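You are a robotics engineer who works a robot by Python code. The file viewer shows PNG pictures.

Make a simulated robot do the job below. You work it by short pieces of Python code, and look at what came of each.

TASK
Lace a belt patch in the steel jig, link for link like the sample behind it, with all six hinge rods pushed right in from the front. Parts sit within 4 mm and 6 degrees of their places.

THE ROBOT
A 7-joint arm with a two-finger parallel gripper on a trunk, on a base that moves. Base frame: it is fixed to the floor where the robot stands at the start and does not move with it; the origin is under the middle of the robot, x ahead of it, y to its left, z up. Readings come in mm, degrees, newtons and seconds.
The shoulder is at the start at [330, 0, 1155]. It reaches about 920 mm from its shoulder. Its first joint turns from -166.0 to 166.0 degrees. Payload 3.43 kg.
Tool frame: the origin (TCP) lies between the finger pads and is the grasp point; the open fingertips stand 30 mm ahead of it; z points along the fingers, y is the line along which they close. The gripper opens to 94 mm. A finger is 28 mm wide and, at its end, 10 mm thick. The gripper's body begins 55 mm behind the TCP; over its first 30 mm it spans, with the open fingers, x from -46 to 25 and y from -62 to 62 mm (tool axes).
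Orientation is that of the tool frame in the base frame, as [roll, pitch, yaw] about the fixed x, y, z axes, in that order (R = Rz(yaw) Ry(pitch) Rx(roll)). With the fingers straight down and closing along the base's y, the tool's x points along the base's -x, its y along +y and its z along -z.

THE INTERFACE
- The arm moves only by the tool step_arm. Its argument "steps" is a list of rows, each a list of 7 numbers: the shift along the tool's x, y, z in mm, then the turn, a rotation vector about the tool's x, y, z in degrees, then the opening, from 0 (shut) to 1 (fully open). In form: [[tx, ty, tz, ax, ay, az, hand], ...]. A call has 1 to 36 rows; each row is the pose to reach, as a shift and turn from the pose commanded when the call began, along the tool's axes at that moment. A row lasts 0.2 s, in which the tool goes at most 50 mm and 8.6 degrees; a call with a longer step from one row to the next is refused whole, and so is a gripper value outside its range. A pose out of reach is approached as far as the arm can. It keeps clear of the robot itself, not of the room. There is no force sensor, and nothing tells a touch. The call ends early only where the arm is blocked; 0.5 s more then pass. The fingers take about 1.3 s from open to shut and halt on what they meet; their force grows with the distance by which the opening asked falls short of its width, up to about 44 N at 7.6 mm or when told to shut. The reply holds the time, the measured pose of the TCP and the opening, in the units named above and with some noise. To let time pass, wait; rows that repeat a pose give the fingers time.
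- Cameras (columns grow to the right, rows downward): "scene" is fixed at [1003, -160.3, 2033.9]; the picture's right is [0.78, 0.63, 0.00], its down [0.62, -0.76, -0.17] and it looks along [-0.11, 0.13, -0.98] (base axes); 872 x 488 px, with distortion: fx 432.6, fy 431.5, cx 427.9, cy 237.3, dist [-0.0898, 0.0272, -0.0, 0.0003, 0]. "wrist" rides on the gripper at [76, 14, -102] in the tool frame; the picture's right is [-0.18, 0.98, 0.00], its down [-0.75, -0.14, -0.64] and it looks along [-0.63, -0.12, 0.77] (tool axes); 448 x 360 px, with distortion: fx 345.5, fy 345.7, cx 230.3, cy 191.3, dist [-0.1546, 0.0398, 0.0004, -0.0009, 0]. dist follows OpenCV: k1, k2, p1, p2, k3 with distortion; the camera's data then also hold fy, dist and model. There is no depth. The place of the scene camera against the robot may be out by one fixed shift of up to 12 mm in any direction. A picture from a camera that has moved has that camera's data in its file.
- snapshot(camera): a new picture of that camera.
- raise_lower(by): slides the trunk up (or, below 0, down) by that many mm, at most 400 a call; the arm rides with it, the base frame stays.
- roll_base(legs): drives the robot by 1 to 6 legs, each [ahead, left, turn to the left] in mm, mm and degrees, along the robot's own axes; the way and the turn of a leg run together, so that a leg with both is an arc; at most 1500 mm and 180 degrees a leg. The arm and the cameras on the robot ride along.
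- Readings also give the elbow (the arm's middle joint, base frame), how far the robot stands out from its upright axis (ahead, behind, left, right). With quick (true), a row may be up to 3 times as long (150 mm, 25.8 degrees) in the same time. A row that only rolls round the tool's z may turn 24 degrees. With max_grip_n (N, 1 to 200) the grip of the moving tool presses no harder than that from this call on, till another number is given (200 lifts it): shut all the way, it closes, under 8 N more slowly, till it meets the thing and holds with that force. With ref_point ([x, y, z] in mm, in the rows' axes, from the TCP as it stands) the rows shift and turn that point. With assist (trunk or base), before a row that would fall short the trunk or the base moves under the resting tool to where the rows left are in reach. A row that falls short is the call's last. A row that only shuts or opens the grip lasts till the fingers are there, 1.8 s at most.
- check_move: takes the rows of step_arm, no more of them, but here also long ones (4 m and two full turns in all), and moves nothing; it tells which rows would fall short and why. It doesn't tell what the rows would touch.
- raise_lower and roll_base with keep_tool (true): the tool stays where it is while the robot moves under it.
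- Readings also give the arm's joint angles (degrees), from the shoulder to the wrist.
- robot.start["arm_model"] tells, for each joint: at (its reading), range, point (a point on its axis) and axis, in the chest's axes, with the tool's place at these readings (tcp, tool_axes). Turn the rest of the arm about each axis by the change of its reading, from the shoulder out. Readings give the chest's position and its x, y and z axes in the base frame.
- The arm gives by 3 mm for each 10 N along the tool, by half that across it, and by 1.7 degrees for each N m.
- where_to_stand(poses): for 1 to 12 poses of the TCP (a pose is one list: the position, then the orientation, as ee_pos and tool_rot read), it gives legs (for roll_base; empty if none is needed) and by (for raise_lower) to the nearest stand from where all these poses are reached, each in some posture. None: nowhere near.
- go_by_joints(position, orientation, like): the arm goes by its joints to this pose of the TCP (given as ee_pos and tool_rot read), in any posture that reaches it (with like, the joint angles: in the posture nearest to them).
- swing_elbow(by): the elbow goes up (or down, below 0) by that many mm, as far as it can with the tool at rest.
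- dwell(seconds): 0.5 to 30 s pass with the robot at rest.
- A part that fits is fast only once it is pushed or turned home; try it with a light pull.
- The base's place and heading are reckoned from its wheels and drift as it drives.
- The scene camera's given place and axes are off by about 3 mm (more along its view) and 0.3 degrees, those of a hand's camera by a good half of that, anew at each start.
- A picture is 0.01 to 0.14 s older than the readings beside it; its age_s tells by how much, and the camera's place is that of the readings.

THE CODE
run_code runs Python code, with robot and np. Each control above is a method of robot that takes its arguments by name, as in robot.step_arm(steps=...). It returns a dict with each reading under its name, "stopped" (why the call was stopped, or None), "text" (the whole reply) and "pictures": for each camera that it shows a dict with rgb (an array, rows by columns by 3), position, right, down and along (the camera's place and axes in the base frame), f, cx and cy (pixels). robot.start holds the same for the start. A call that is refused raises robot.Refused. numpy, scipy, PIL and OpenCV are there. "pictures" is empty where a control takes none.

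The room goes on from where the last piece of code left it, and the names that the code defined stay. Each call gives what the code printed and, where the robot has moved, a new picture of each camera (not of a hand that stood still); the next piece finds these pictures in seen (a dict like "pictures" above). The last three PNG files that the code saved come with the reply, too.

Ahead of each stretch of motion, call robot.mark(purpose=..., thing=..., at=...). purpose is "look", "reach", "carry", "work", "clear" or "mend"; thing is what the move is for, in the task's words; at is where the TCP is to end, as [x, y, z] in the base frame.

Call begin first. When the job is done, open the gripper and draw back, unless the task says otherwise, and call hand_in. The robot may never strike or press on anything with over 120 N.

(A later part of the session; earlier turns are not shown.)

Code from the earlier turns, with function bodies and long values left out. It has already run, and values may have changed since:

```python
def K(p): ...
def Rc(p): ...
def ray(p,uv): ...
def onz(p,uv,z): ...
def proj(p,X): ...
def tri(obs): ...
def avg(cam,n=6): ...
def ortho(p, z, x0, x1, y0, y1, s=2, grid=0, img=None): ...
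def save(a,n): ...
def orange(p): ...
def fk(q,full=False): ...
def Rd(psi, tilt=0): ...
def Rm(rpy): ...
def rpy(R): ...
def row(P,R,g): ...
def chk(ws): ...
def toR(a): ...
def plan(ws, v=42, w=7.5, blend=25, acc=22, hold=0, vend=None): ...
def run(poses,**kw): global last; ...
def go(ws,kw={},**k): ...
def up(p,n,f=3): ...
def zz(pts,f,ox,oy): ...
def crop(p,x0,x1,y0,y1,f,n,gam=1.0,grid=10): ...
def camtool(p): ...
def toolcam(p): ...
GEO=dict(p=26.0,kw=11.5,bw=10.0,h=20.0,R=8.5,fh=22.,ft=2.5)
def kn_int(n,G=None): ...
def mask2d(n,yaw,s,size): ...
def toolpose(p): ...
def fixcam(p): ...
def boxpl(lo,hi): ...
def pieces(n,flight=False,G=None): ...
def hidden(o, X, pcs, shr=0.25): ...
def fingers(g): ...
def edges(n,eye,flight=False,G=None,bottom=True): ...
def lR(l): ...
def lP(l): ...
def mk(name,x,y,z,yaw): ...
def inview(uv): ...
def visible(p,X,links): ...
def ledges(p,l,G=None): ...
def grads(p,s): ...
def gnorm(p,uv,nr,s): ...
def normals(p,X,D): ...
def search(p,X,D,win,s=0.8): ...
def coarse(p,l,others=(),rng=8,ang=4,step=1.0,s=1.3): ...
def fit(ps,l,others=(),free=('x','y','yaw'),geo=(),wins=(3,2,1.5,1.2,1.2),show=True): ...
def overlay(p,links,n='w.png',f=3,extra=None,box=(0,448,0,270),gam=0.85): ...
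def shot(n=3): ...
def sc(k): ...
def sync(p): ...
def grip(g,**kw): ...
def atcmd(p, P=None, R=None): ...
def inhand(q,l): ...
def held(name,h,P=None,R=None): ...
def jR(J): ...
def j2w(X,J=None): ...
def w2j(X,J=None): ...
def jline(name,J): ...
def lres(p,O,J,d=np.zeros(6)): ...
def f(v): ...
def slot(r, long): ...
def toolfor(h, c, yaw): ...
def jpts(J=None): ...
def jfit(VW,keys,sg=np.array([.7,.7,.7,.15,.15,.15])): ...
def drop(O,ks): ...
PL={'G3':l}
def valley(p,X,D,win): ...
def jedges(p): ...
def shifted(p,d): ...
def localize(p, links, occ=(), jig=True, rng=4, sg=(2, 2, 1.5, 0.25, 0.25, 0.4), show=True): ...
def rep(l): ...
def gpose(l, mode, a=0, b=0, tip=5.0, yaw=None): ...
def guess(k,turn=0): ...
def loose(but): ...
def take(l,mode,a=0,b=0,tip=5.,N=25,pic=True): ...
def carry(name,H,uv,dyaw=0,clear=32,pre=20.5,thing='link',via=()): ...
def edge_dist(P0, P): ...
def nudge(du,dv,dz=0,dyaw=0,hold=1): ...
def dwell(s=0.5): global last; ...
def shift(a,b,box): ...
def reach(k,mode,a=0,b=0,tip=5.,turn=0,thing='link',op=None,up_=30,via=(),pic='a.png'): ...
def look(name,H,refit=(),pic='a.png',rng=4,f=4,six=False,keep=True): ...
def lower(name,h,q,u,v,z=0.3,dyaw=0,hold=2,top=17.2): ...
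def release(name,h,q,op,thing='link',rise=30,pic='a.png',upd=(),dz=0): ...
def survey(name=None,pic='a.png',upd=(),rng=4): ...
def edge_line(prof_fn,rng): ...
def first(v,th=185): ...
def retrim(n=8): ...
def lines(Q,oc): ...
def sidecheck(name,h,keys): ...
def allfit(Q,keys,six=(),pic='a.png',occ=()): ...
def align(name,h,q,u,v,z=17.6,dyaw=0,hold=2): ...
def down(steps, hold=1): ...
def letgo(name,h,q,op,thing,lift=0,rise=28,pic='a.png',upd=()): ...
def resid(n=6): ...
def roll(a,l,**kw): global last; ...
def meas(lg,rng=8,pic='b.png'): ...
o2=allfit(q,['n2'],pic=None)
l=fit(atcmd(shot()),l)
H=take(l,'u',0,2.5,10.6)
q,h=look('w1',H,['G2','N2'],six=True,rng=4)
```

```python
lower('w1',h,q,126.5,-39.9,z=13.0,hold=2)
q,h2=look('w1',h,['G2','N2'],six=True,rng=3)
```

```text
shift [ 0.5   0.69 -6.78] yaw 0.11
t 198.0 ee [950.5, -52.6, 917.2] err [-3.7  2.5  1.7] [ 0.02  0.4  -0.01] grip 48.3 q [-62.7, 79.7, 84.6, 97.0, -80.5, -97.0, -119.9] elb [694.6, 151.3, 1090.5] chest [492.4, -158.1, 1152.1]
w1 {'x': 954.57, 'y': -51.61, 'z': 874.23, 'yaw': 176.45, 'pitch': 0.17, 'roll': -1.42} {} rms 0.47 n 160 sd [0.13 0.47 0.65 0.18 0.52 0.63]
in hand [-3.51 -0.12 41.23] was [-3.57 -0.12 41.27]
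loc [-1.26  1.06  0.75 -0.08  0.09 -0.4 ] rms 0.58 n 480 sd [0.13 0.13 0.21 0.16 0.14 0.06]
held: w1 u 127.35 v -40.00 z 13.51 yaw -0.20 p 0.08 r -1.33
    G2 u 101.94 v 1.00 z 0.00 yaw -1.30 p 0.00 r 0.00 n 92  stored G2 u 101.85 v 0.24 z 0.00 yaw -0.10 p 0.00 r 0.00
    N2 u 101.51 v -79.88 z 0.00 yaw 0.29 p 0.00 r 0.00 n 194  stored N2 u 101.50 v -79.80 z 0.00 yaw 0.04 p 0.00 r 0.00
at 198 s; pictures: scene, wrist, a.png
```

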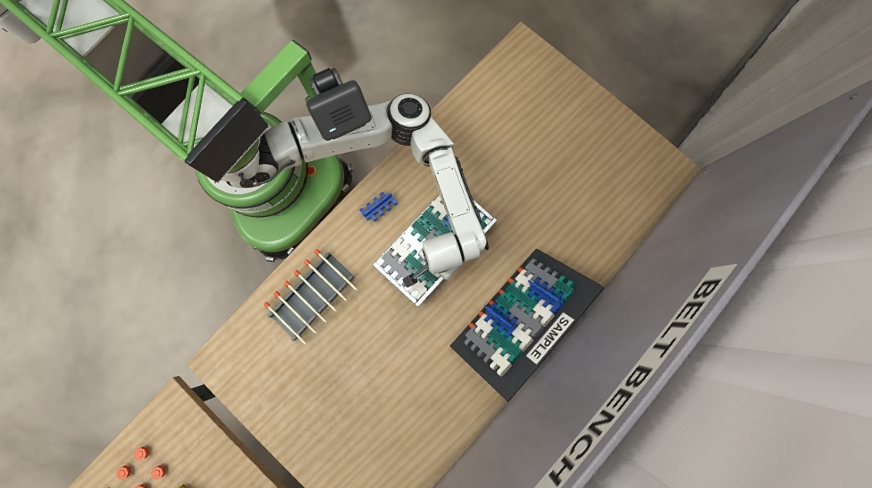

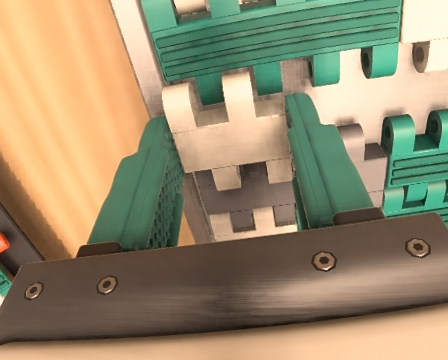

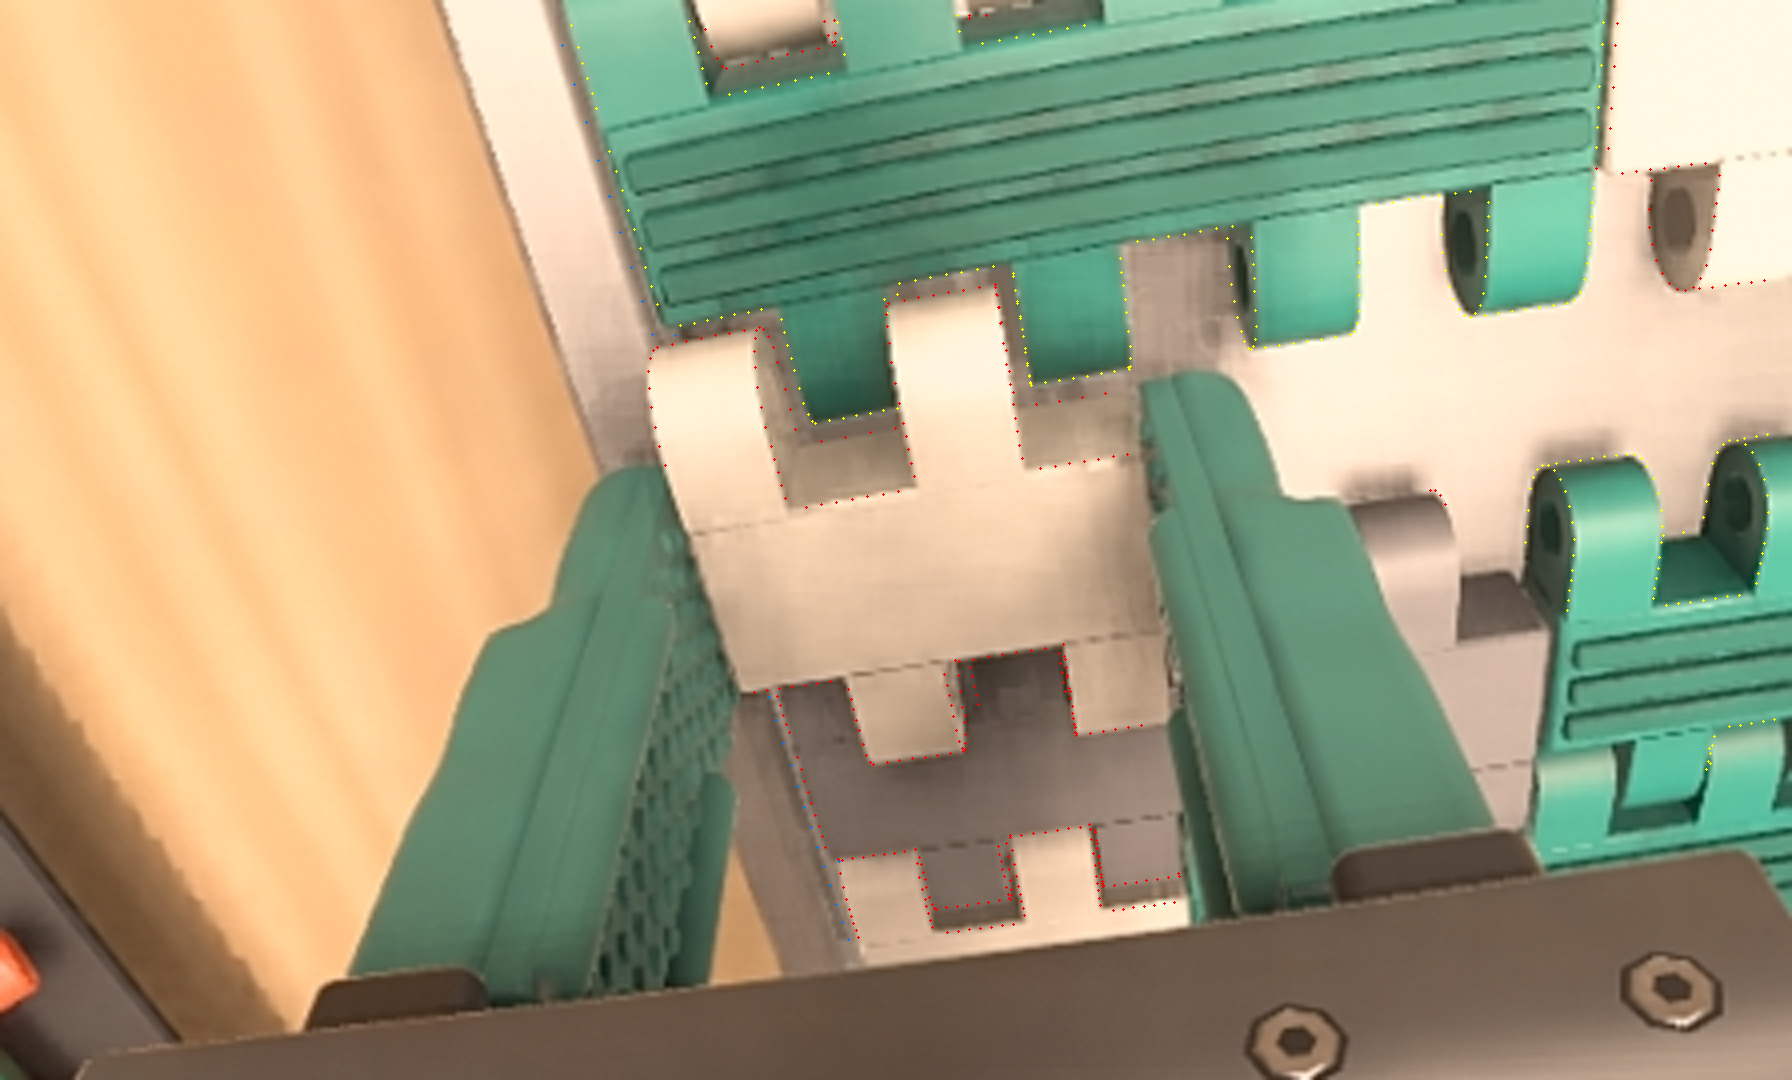

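```python
down([(-.3,.05,-.2),(-.6,.1,-.7),(-.65,.1,-2.6),(-.65,.1,-5.2),(-.65,.1,-7.8),(-.65,.1,-9.3)],hold=2)
q,h2=look('w1',h,['G2','N2'],six=True,rng=3)
```

```text
t 199.9 ee [949.1, -54.3, 908.9] err [-4.5  0.7  2.7] [0.02 0.4  0.39] grip 48.3 q [-63.0, 79.3, 85.7, 97.0, -80.0, -95.8, -120.3] elb [693.5, 150.6, 1089.2] chest [492.1, -158.2, 1153.1]
w1 {'x': 953.7, 'y': -52.43, 'z': 866.04, 'yaw': 176.21, 'pitch': -0.17, 'roll': -1.13} {} rms 0.53 n 141 sd [0.19 0.46 0.62 0.2  0.62 0.69]
in hand [-2.54  0.05 40.12] was [-3.57 -0.12 41.27]
loc [-1.53  1.31  0.57 -0.46  0.04  0.16] rms 0.58 n 430 sd [0.11 0.12 0.19 0.17 0.14 0.06]
held: w1 u 126.26 v -40.89 z 5.13 yaw 0.13 p -0.18 r -0.67
    G2 u 101.57 v 0.51 z 0.00 yaw -0.71 p 0.00 r 0.00 n 95  stored G2 u 101.85 v 0.24 z 0.00 yaw -0.10 p 0.00 r 0.00
    N2 u 101.52 v -79.84 z 0.00 yaw 0.03 p 0.00 r 0.00 n 198  stored N2 u 101.50 v -79.80 z 0.00 yaw 0.04 p 0.00 r 0.00
at 200 s; pictures: scene, wrist, a.png
```

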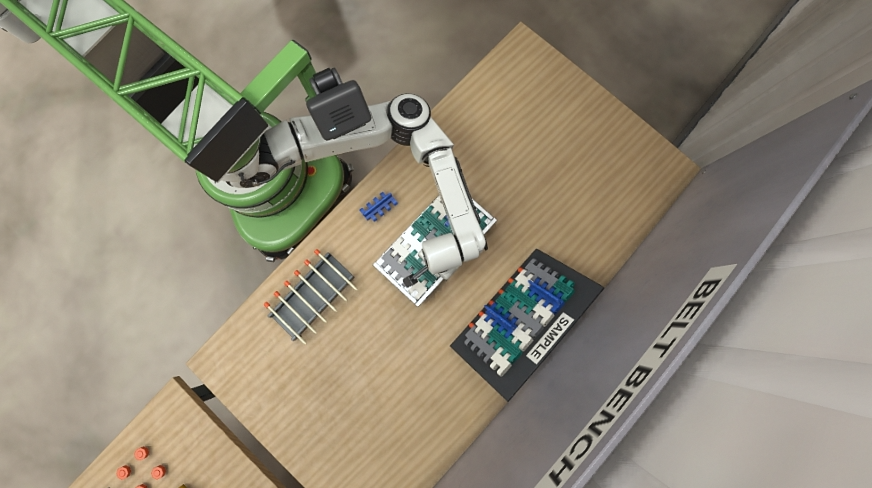

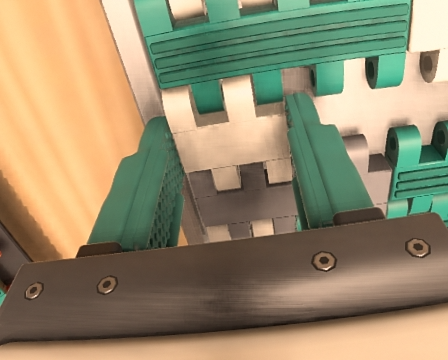

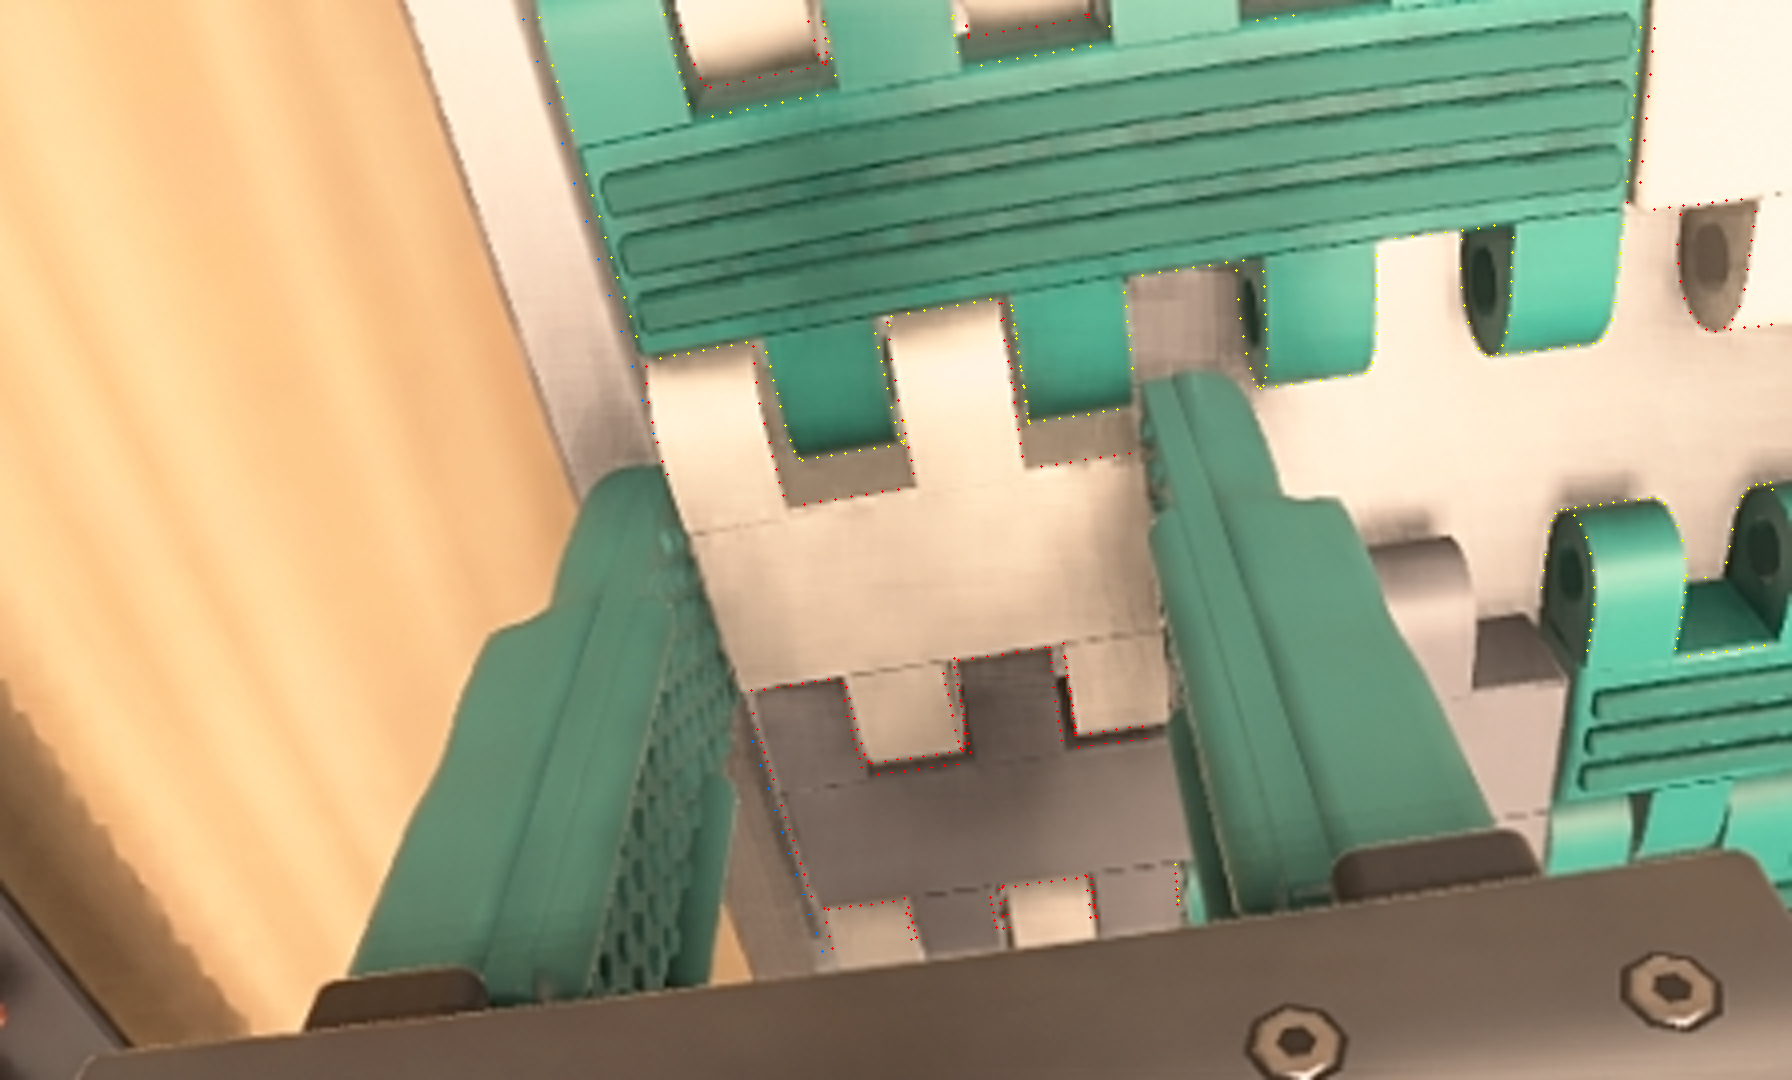

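```python
q=letgo('w1',h,q,55,'short white link',rise=28)
```

```text
t 201.7 ee [948.7, -54.2, 935.7] err [-4.9  0.8  1.5] [0.02 0.4  0.39] grip 55.7 q [-62.6, 81.2, 83.2, 97.3, -82.2, -98.1, -120.7] elb [695.0, 150.2, 1100.1] chest [492.1, -158.2, 1153.1]
loc [-0.74  1.02  0.73 -0.1   0.28  0.22] rms 0.58 n 620 sd [0.18 0.17 0.23 0.15 0.14 0.05]
    N1 u 52.17 v 38.37 z 0.00 yaw -1.19 p 0.00 r 0.00 n 46 rms 0.42  stored N1 u 51.80 v 39.70 z 0.00 yaw -0.06 p 0.00 r 0.00
    n1 u 26.09 v -0.44 z 0.00 yaw -0.19 p 0.00 r 0.00 n 108 rms 0.42  stored n1 u 26.10 v -0.90 z 0.00 yaw -0.10 p 0.00 r 0.00
    G2 u 101.83 v 0.52 z 0.00 yaw -0.35 p 0.00 r 0.00 n 148 rms 0.69  stored G2 u 101.85 v 0.24 z 0.00 yaw -0.10 p 0.00 r 0.00
    w3 u 126.20 v 39.28 z 0.00 yaw 0.16 p 0.00 r 0.00 n 71 rms 0.37  stored w3 u 126.40 v 39.80 z 0.00 yaw -0.10 p 0.00 r 0.00
    w4 u 26.62 v -79.49 z 0.00 yaw 0.49 p 0.00 r 0.00 n 55 rms 0.50  stored w4 u 26.36 v -79.54 z 0.00 yaw -0.05 p 0.00 r 0.00
    N2 u 101.57 v -79.92 z 0.00 yaw 0.40 p 0.00 r 0.00 n 194 rms 0.42  stored N2 u 101.50 v -79.80 z 0.00 yaw 0.04 p 0.00 r 0.00
    w1 u 126.77 v -40.40 z 0.00 yaw 0.34 p 0.00 r 0.00 n 151 rms 0.39  stored w1 u 126.43 v -39.87 z 0.00 yaw 0.43 p 0.00 r 0.00
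      6dof w1 u 126.72 v -40.75 z 0.66 yaw 0.27 p 0.01 r -0.02
at 202 s; pictures: scene, wrist, a.png
```

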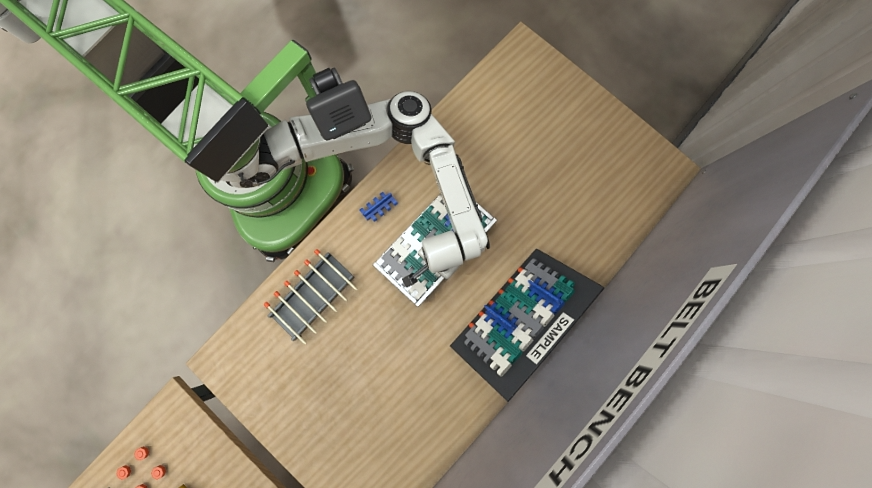

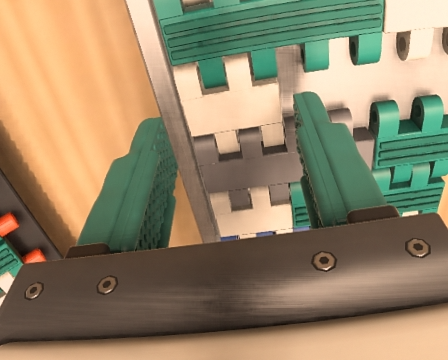

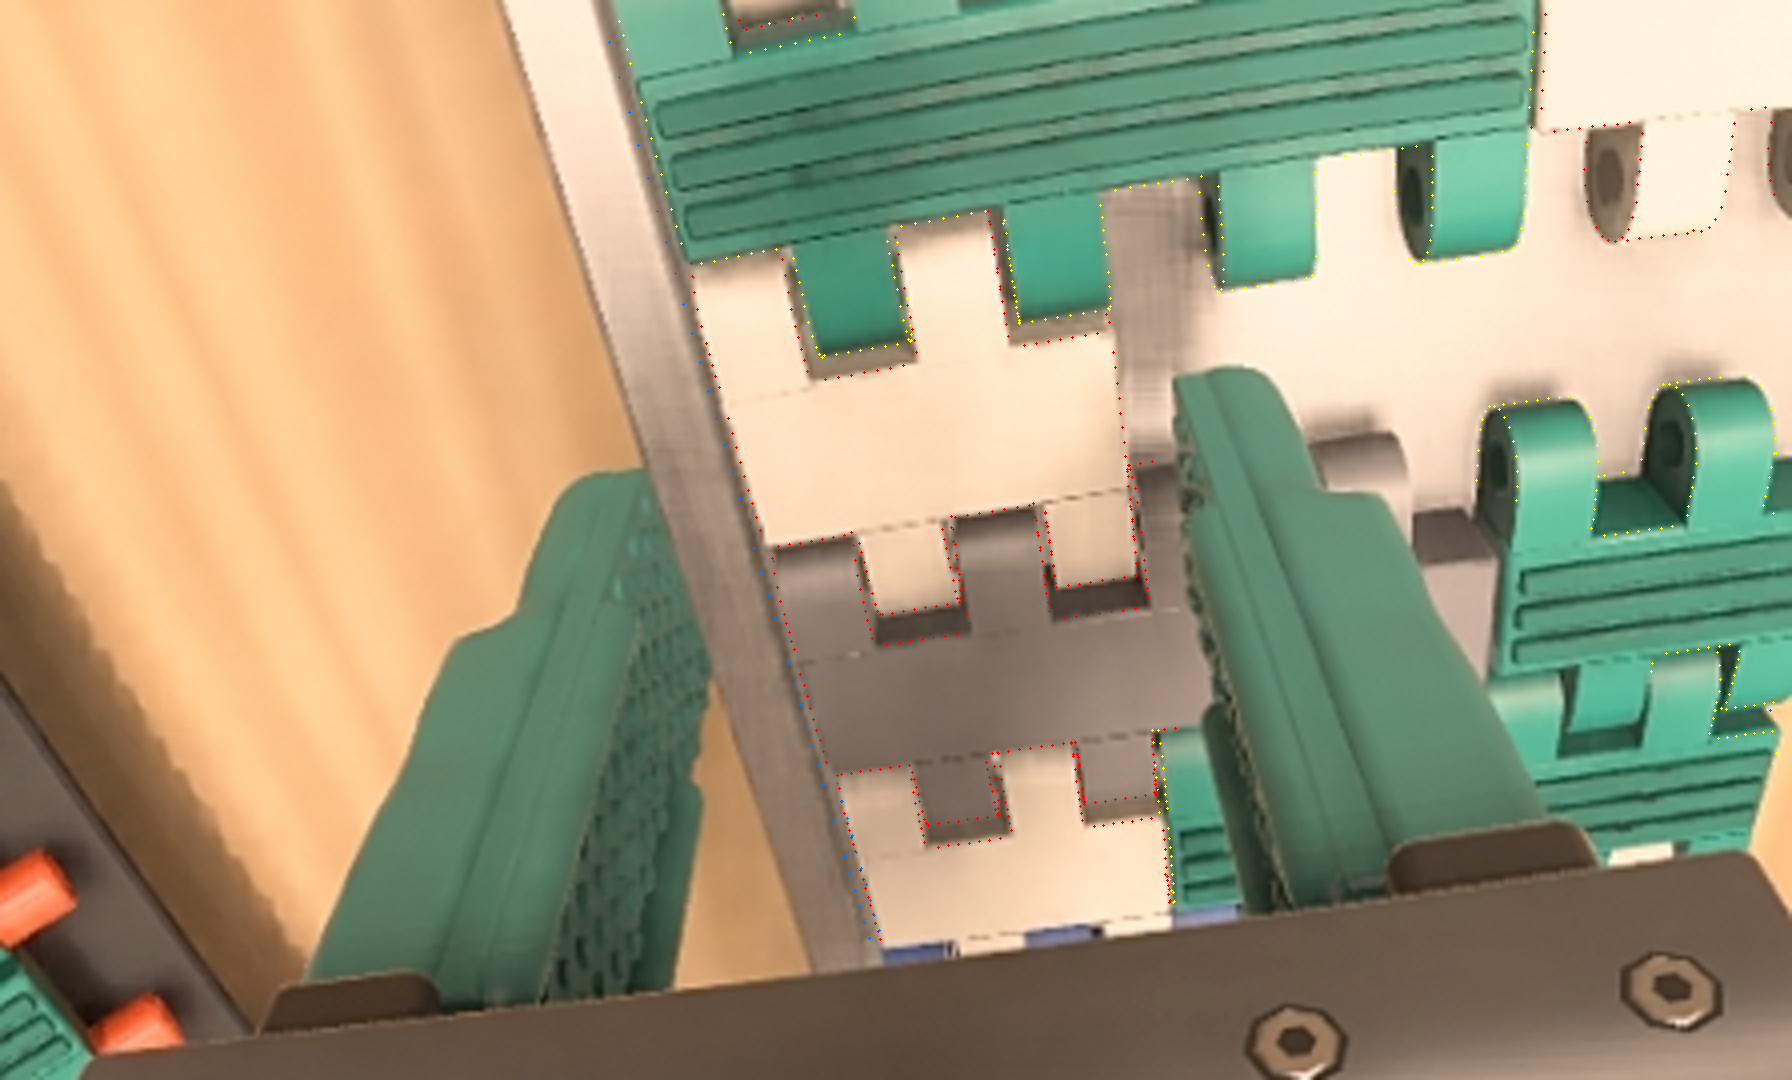

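```python
lg=guess('B1'); P,yaw=gpose(lg,'f',-8,0,22); print(P,yaw)
r=chk([(P+[30,0,70],yaw),(P+[0,0,30],yaw),(P,yaw),(P+[0,0,80],yaw),(j2w([43,-40,90]),-3.75),(j2w([43,-40,52]),-3.75)])
W=shot(6); crop(W,0,100,190,290,9,'b.png',0.8,10)
print(GEO)
```

```text
[713.3  -35.01 869.1 ] 77.7
every row is in reach
{'p': 25.0, 'kw': 11.25, 'bw': 11.1, 'h': 20.05, 'R': 7.9, 'fh': 24.5, 'ft': 2.9}
at 202 s; pictures: scene, wrist, b.png
```

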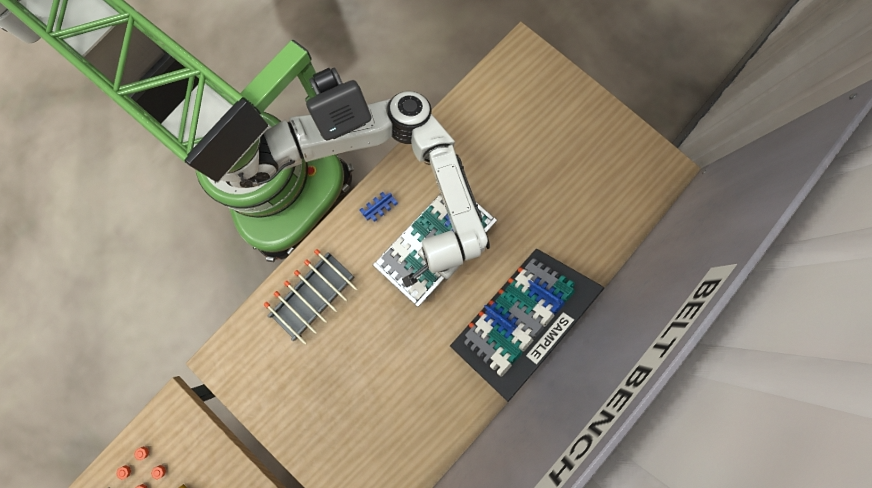

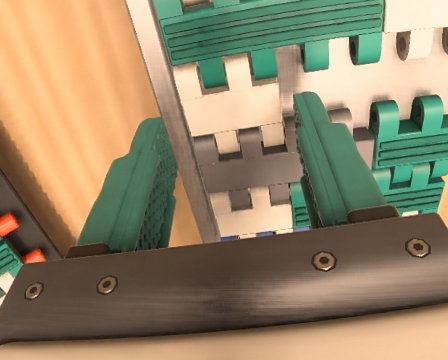

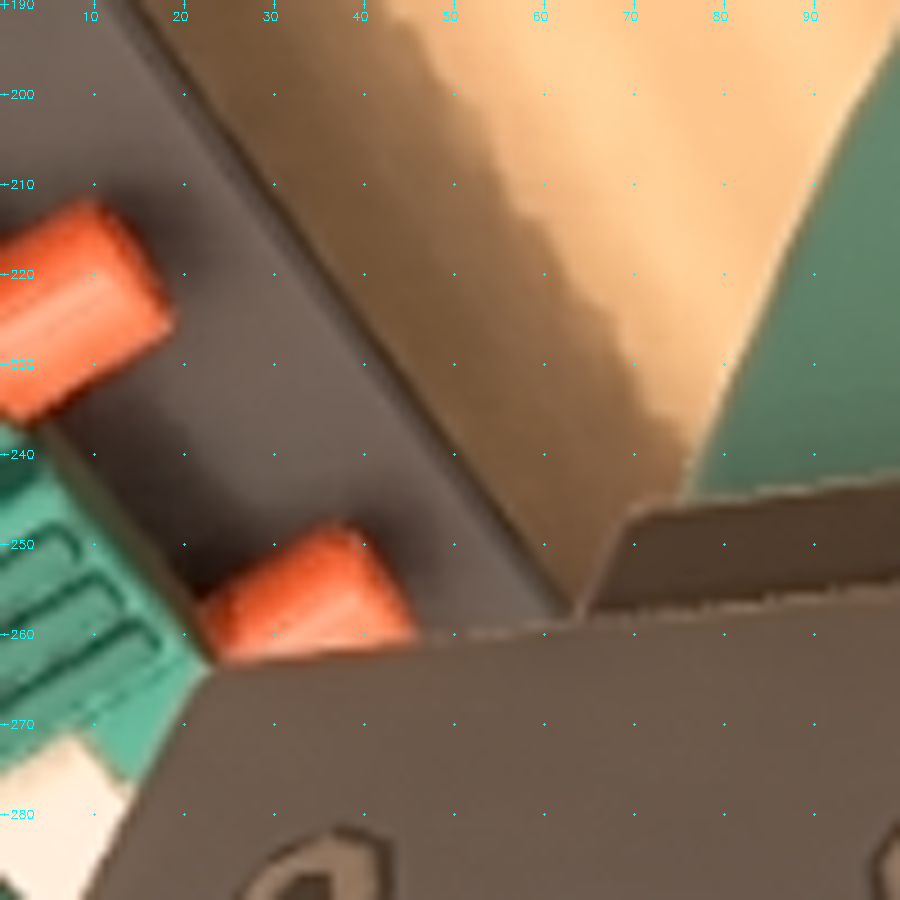

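```python
l=reach('B1','f',-8,0,22,thing='long blue link',op=36,up_=30)
```

```text
t 204.0 ee [708.4, -34.1, 902.3] err [-4.9  0.9  3.2] [0.02 0.1  0.4 ] grip 35.9 q [-96.7, 79.8, 94.6, 139.4, -79.9, -94.8, -120.8] elb [487.3, 207.5, 1084.9] chest [492.3, -158.4, 1155.8]
B1 {'x': 715.33, 'y': -23.24, 'z': 814.6, 'yaw': 77.45} {} rms 0.39 n 369 sd [0.07 0.1  0.25 0.09]
guess 715.0050251256282 -27.196147403685078 77.7
at 204 s; pictures: scene, wrist, a.png
```

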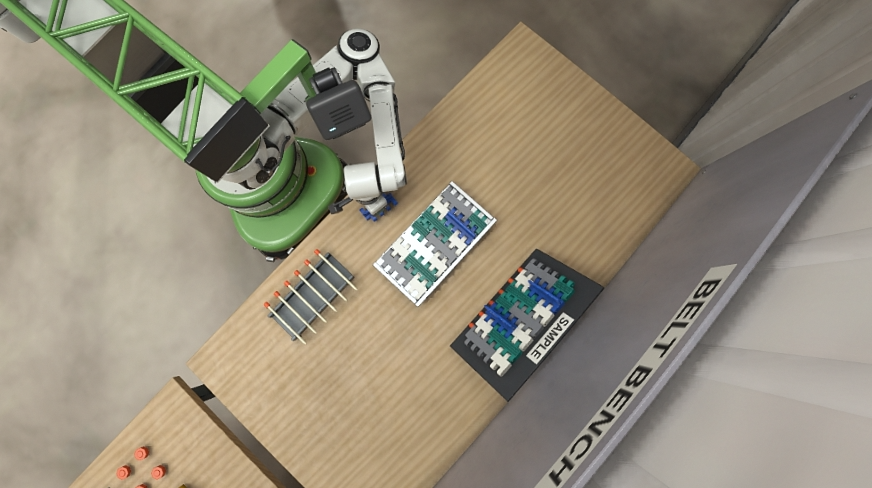

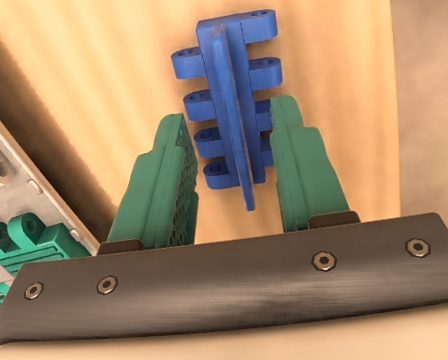

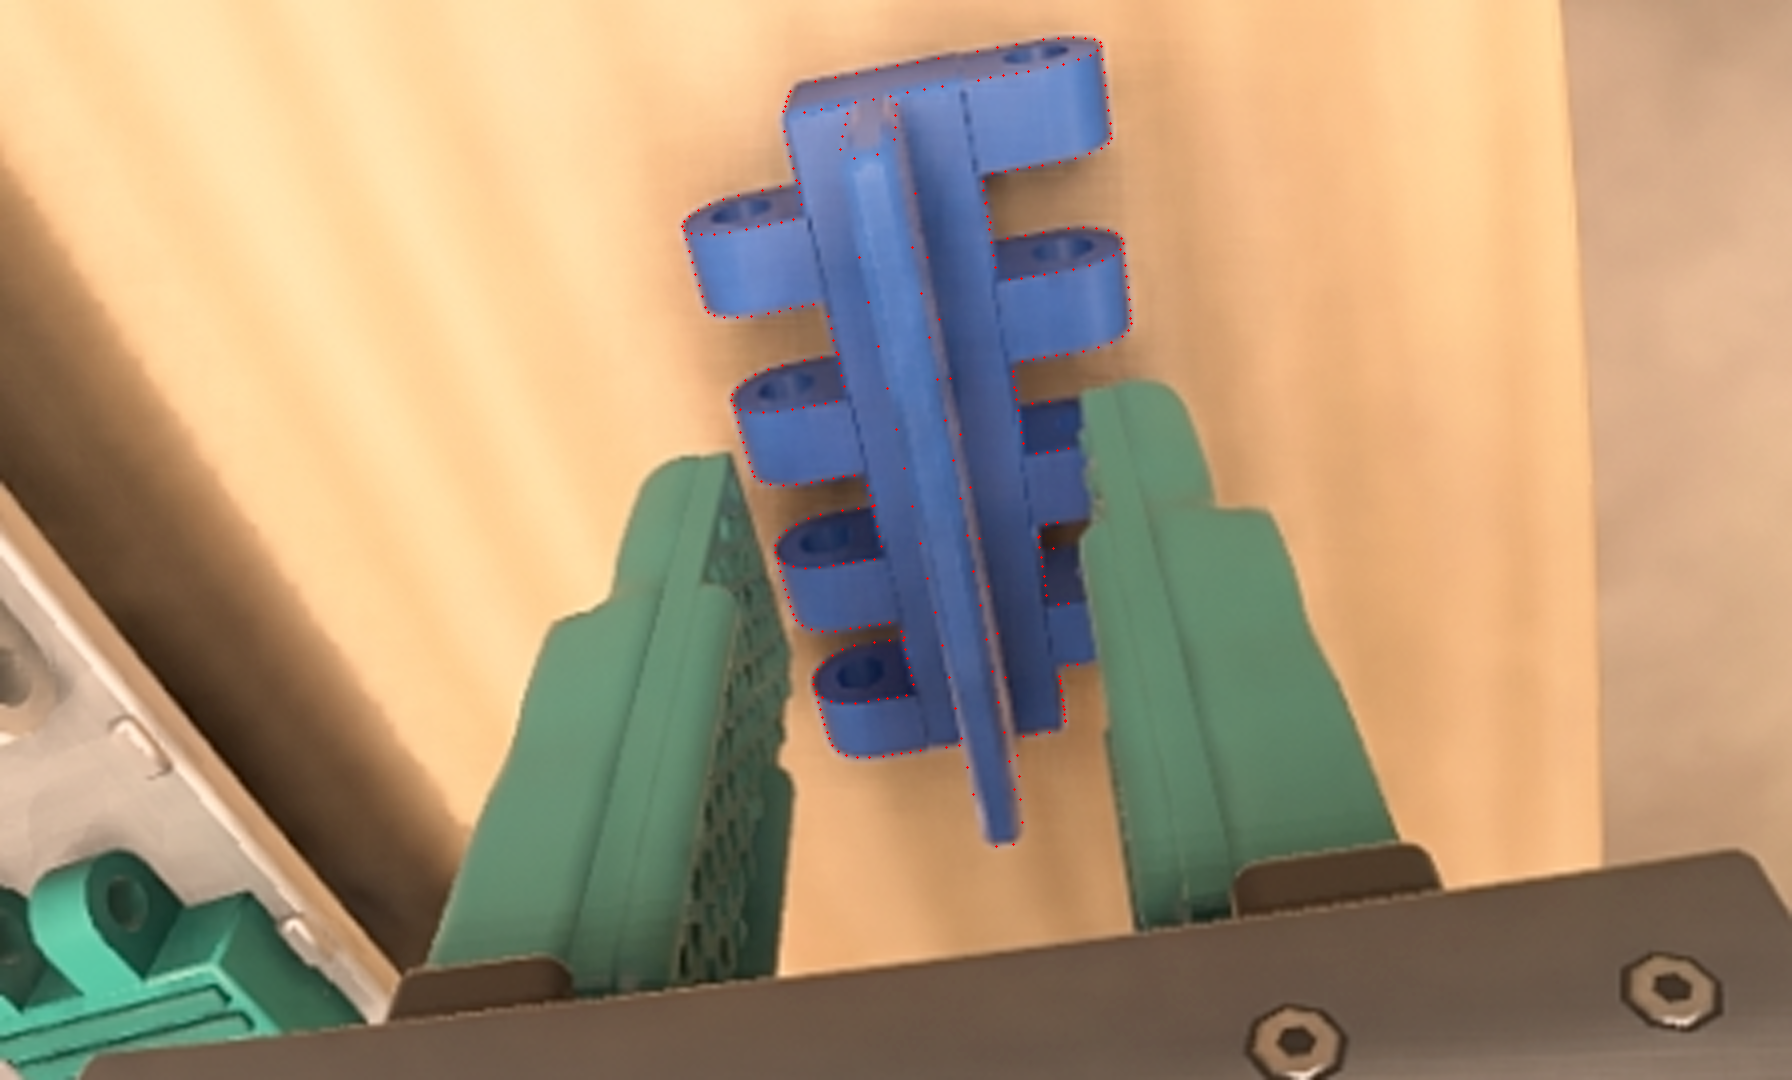

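```python
H=take(l,'f',-8,0,22)
```

```text
t 207.5 ee [709.4, -30.2, 868.7] err [-4.2  0.9  2.1] [-0.17  0.14  0.15] grip 4.8 q [-98.2, 78.1, 99.8, 137.9, -74.9, -92.4, -118.1] elb [475.8, 206.2, 1070.1] chest [491.7, -156.6, 1152.2]
B1 {'x': 715.36, 'y': -23.24, 'z': 814.34, 'yaw': 77.39} {} rms 0.37 n 185 sd [0.08 0.09 0.25 0.11]
B1 {'x': 715.42, 'y': -23.23, 'z': 814.42, 'yaw': 77.34, 'pitch': -0.13, 'roll': -0.21} {} rms 0.36 n 185 sd [0.09 0.11 0.28 0.11 0.3  0.23]
in hand [-8.01 -0.04 52.26]
at 208 s; pictures: scene, wrist, a.png
```

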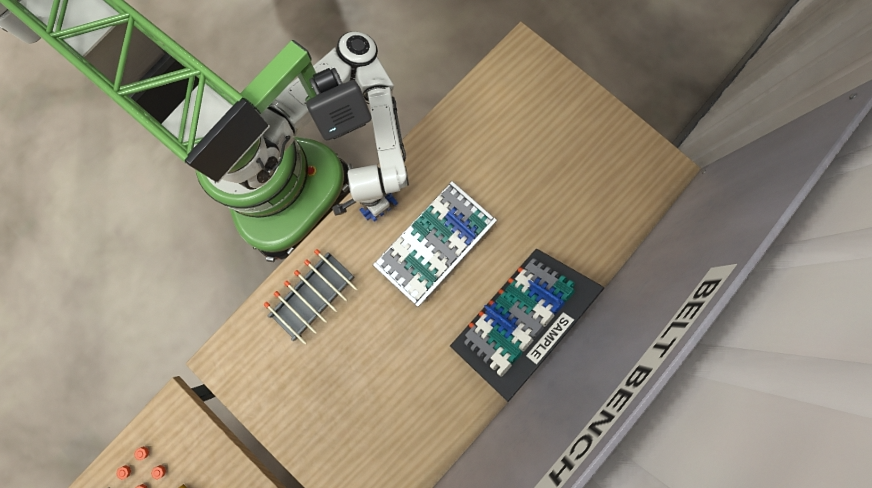

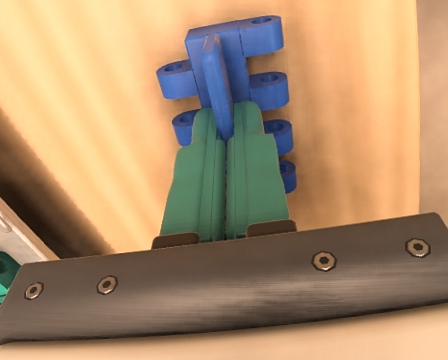

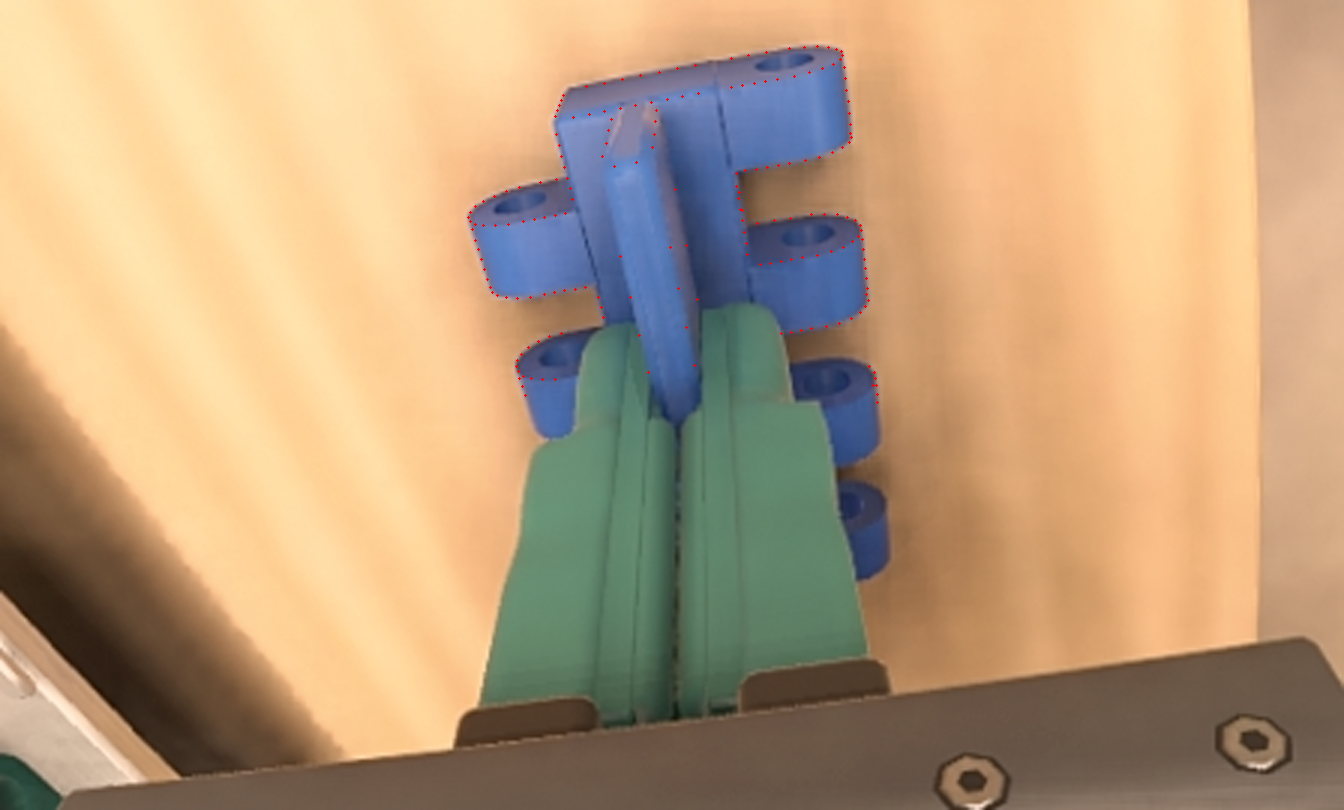

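```python
carry('B1',H,(51.7+1.6,-40.1-1.0),thing='long blue link',pre=19.5,clear=33)
q,h=look('B1',H,['n1','w4','G2','N2'],six=True,rng=4)
```

```text
t 211.2 ee [866.1, -45.1, 934.8] err [-5.2  1.2  1.6] [-0.08  0.31  0.29] grip 4.8 q [-73.6, 81.7, 86.0, 113.4, -84.2, -97.1, -36.0] elb [632.0, 181.0, 1101.2] chest [492.2, -157.0, 1155.7]
B1 {'x': 879.27, 'y': -46.88, 'z': 881.23, 'yaw': -3.83, 'pitch': -0.19, 'roll': -0.11} {} rms 0.44 n 188 sd [0.15 0.13 0.35 0.15 0.37 0.26]
in hand [-7.98 -0.05 51.99] was [-8.01 -0.04 52.26]
loc [-1.95  1.96  0.47  0.18  0.33  0.16] rms 0.55 n 1201 sd [0.09 0.12 0.09 0.06 0.08 0.03]
held: B1 u 50.89 v -39.12 z 20.19 yaw 0.08 p 0.15 r 0.05
    n1 u 26.00 v -0.80 z 0.00 yaw -0.66 p 0.00 r 0.00 n 99  stored n1 u 26.10 v -0.90 z 0.00 yaw -0.10 p 0.00 r 0.00
    w4 u 26.41 v -79.38 z 0.00 yaw -0.21 p 0.00 r 0.00 n 135  stored w4 u 26.36 v -79.54 z 0.00 yaw -0.05 p 0.00 r 0.00
    G2 u 101.70 v 0.17 z 0.00 yaw -0.36 p 0.00 r 0.00 n 115  stored G2 u 101.85 v 0.24 z 0.00 yaw -0.10 p 0.00 r 0.00
    N2 u 101.44 v -80.44 z 0.00 yaw -0.55 p 0.00 r 0.00 n 36  stored N2 u 101.50 v -79.80 z 0.00 yaw 0.04 p 0.00 r 0.00
at 211 s; pictures: scene, wrist, a.png
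```

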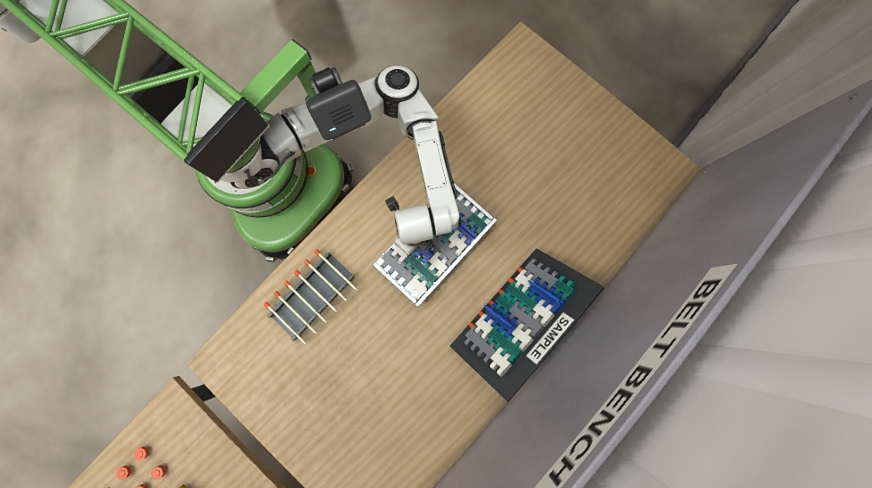

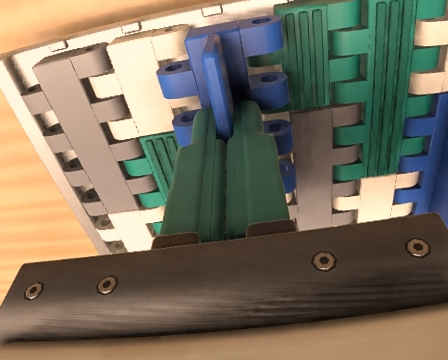

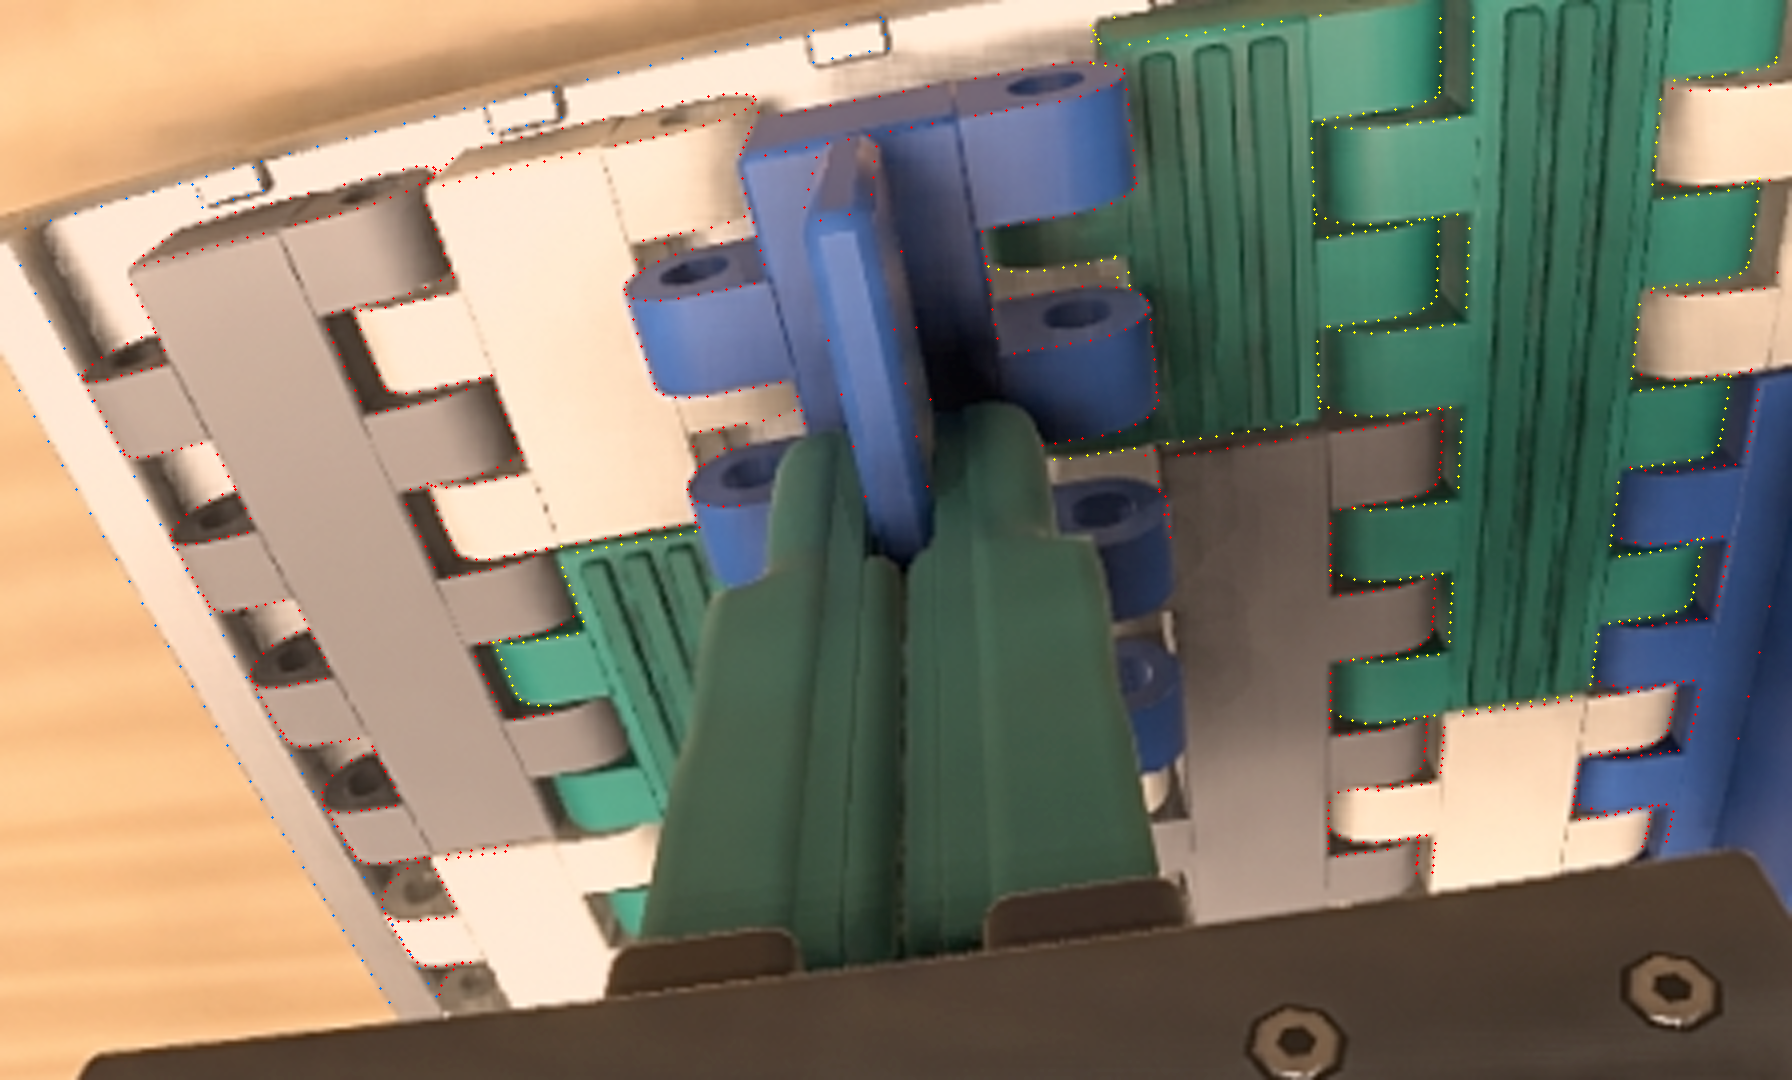

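```python
align('B1',h,q,51.45,-40.0,z=16.8)
q,h=look('B1',h,['n1','w4','G2'],six=True,rng=3)
```

```text
shift [ 0.5  -0.91 -3.39] yaw -0.08
t 212.5 ee [866.8, -45.4, 930.2] err [-5.   1.8  0.4] [0.02 0.3  0.38] grip 4.8 q [-73.4, 81.3, 86.4, 113.4, -83.6, -96.9, -36.1] elb [634.2, 183.0, 1103.7] chest [492.2, -157.0, 1155.7]
B1 {'x': 879.81, 'y': -47.82, 'z': 877.79, 'yaw': -3.92, 'pitch': -0.25, 'roll': -0.12} {} rms 0.45 n 187 sd [0.17 0.14 0.4  0.15 0.37 0.25]
in hand [-8.01 -0.06 52.05] was [-7.98 -0.05 51.99]
loc [-1.95  1.66 -0.24  0.21  0.34  0.25] rms 0.54 n 1160 sd [0.08 0.11 0.09 0.06 0.08 0.03]
held: B1 u 51.49 v -40.28 z 16.04 yaw 0.08 p 0.11 r 0.06
    n1 u 26.01 v -0.58 z 0.00 yaw -0.42 p 0.00 r 0.00 n 111  stored n1 u 26.10 v -0.90 z 0.00 yaw -0.10 p 0.00 r 0.00
    w4 u 26.40 v -79.40 z 0.00 yaw -0.18 p 0.00 r 0.00 n 127  stored w4 u 26.36 v -79.54 z 0.00 yaw -0.05 p 0.00 r 0.00
    G2 u 101.75 v 0.44 z 0.00 yaw -0.00 p 0.00 r 0.00 n 115  stored G2 u 101.85 v 0.24 z 0.00 yaw -0.10 p 0.00 r 0.00
at 213 s; pictures: scene, wrist, a.png
```

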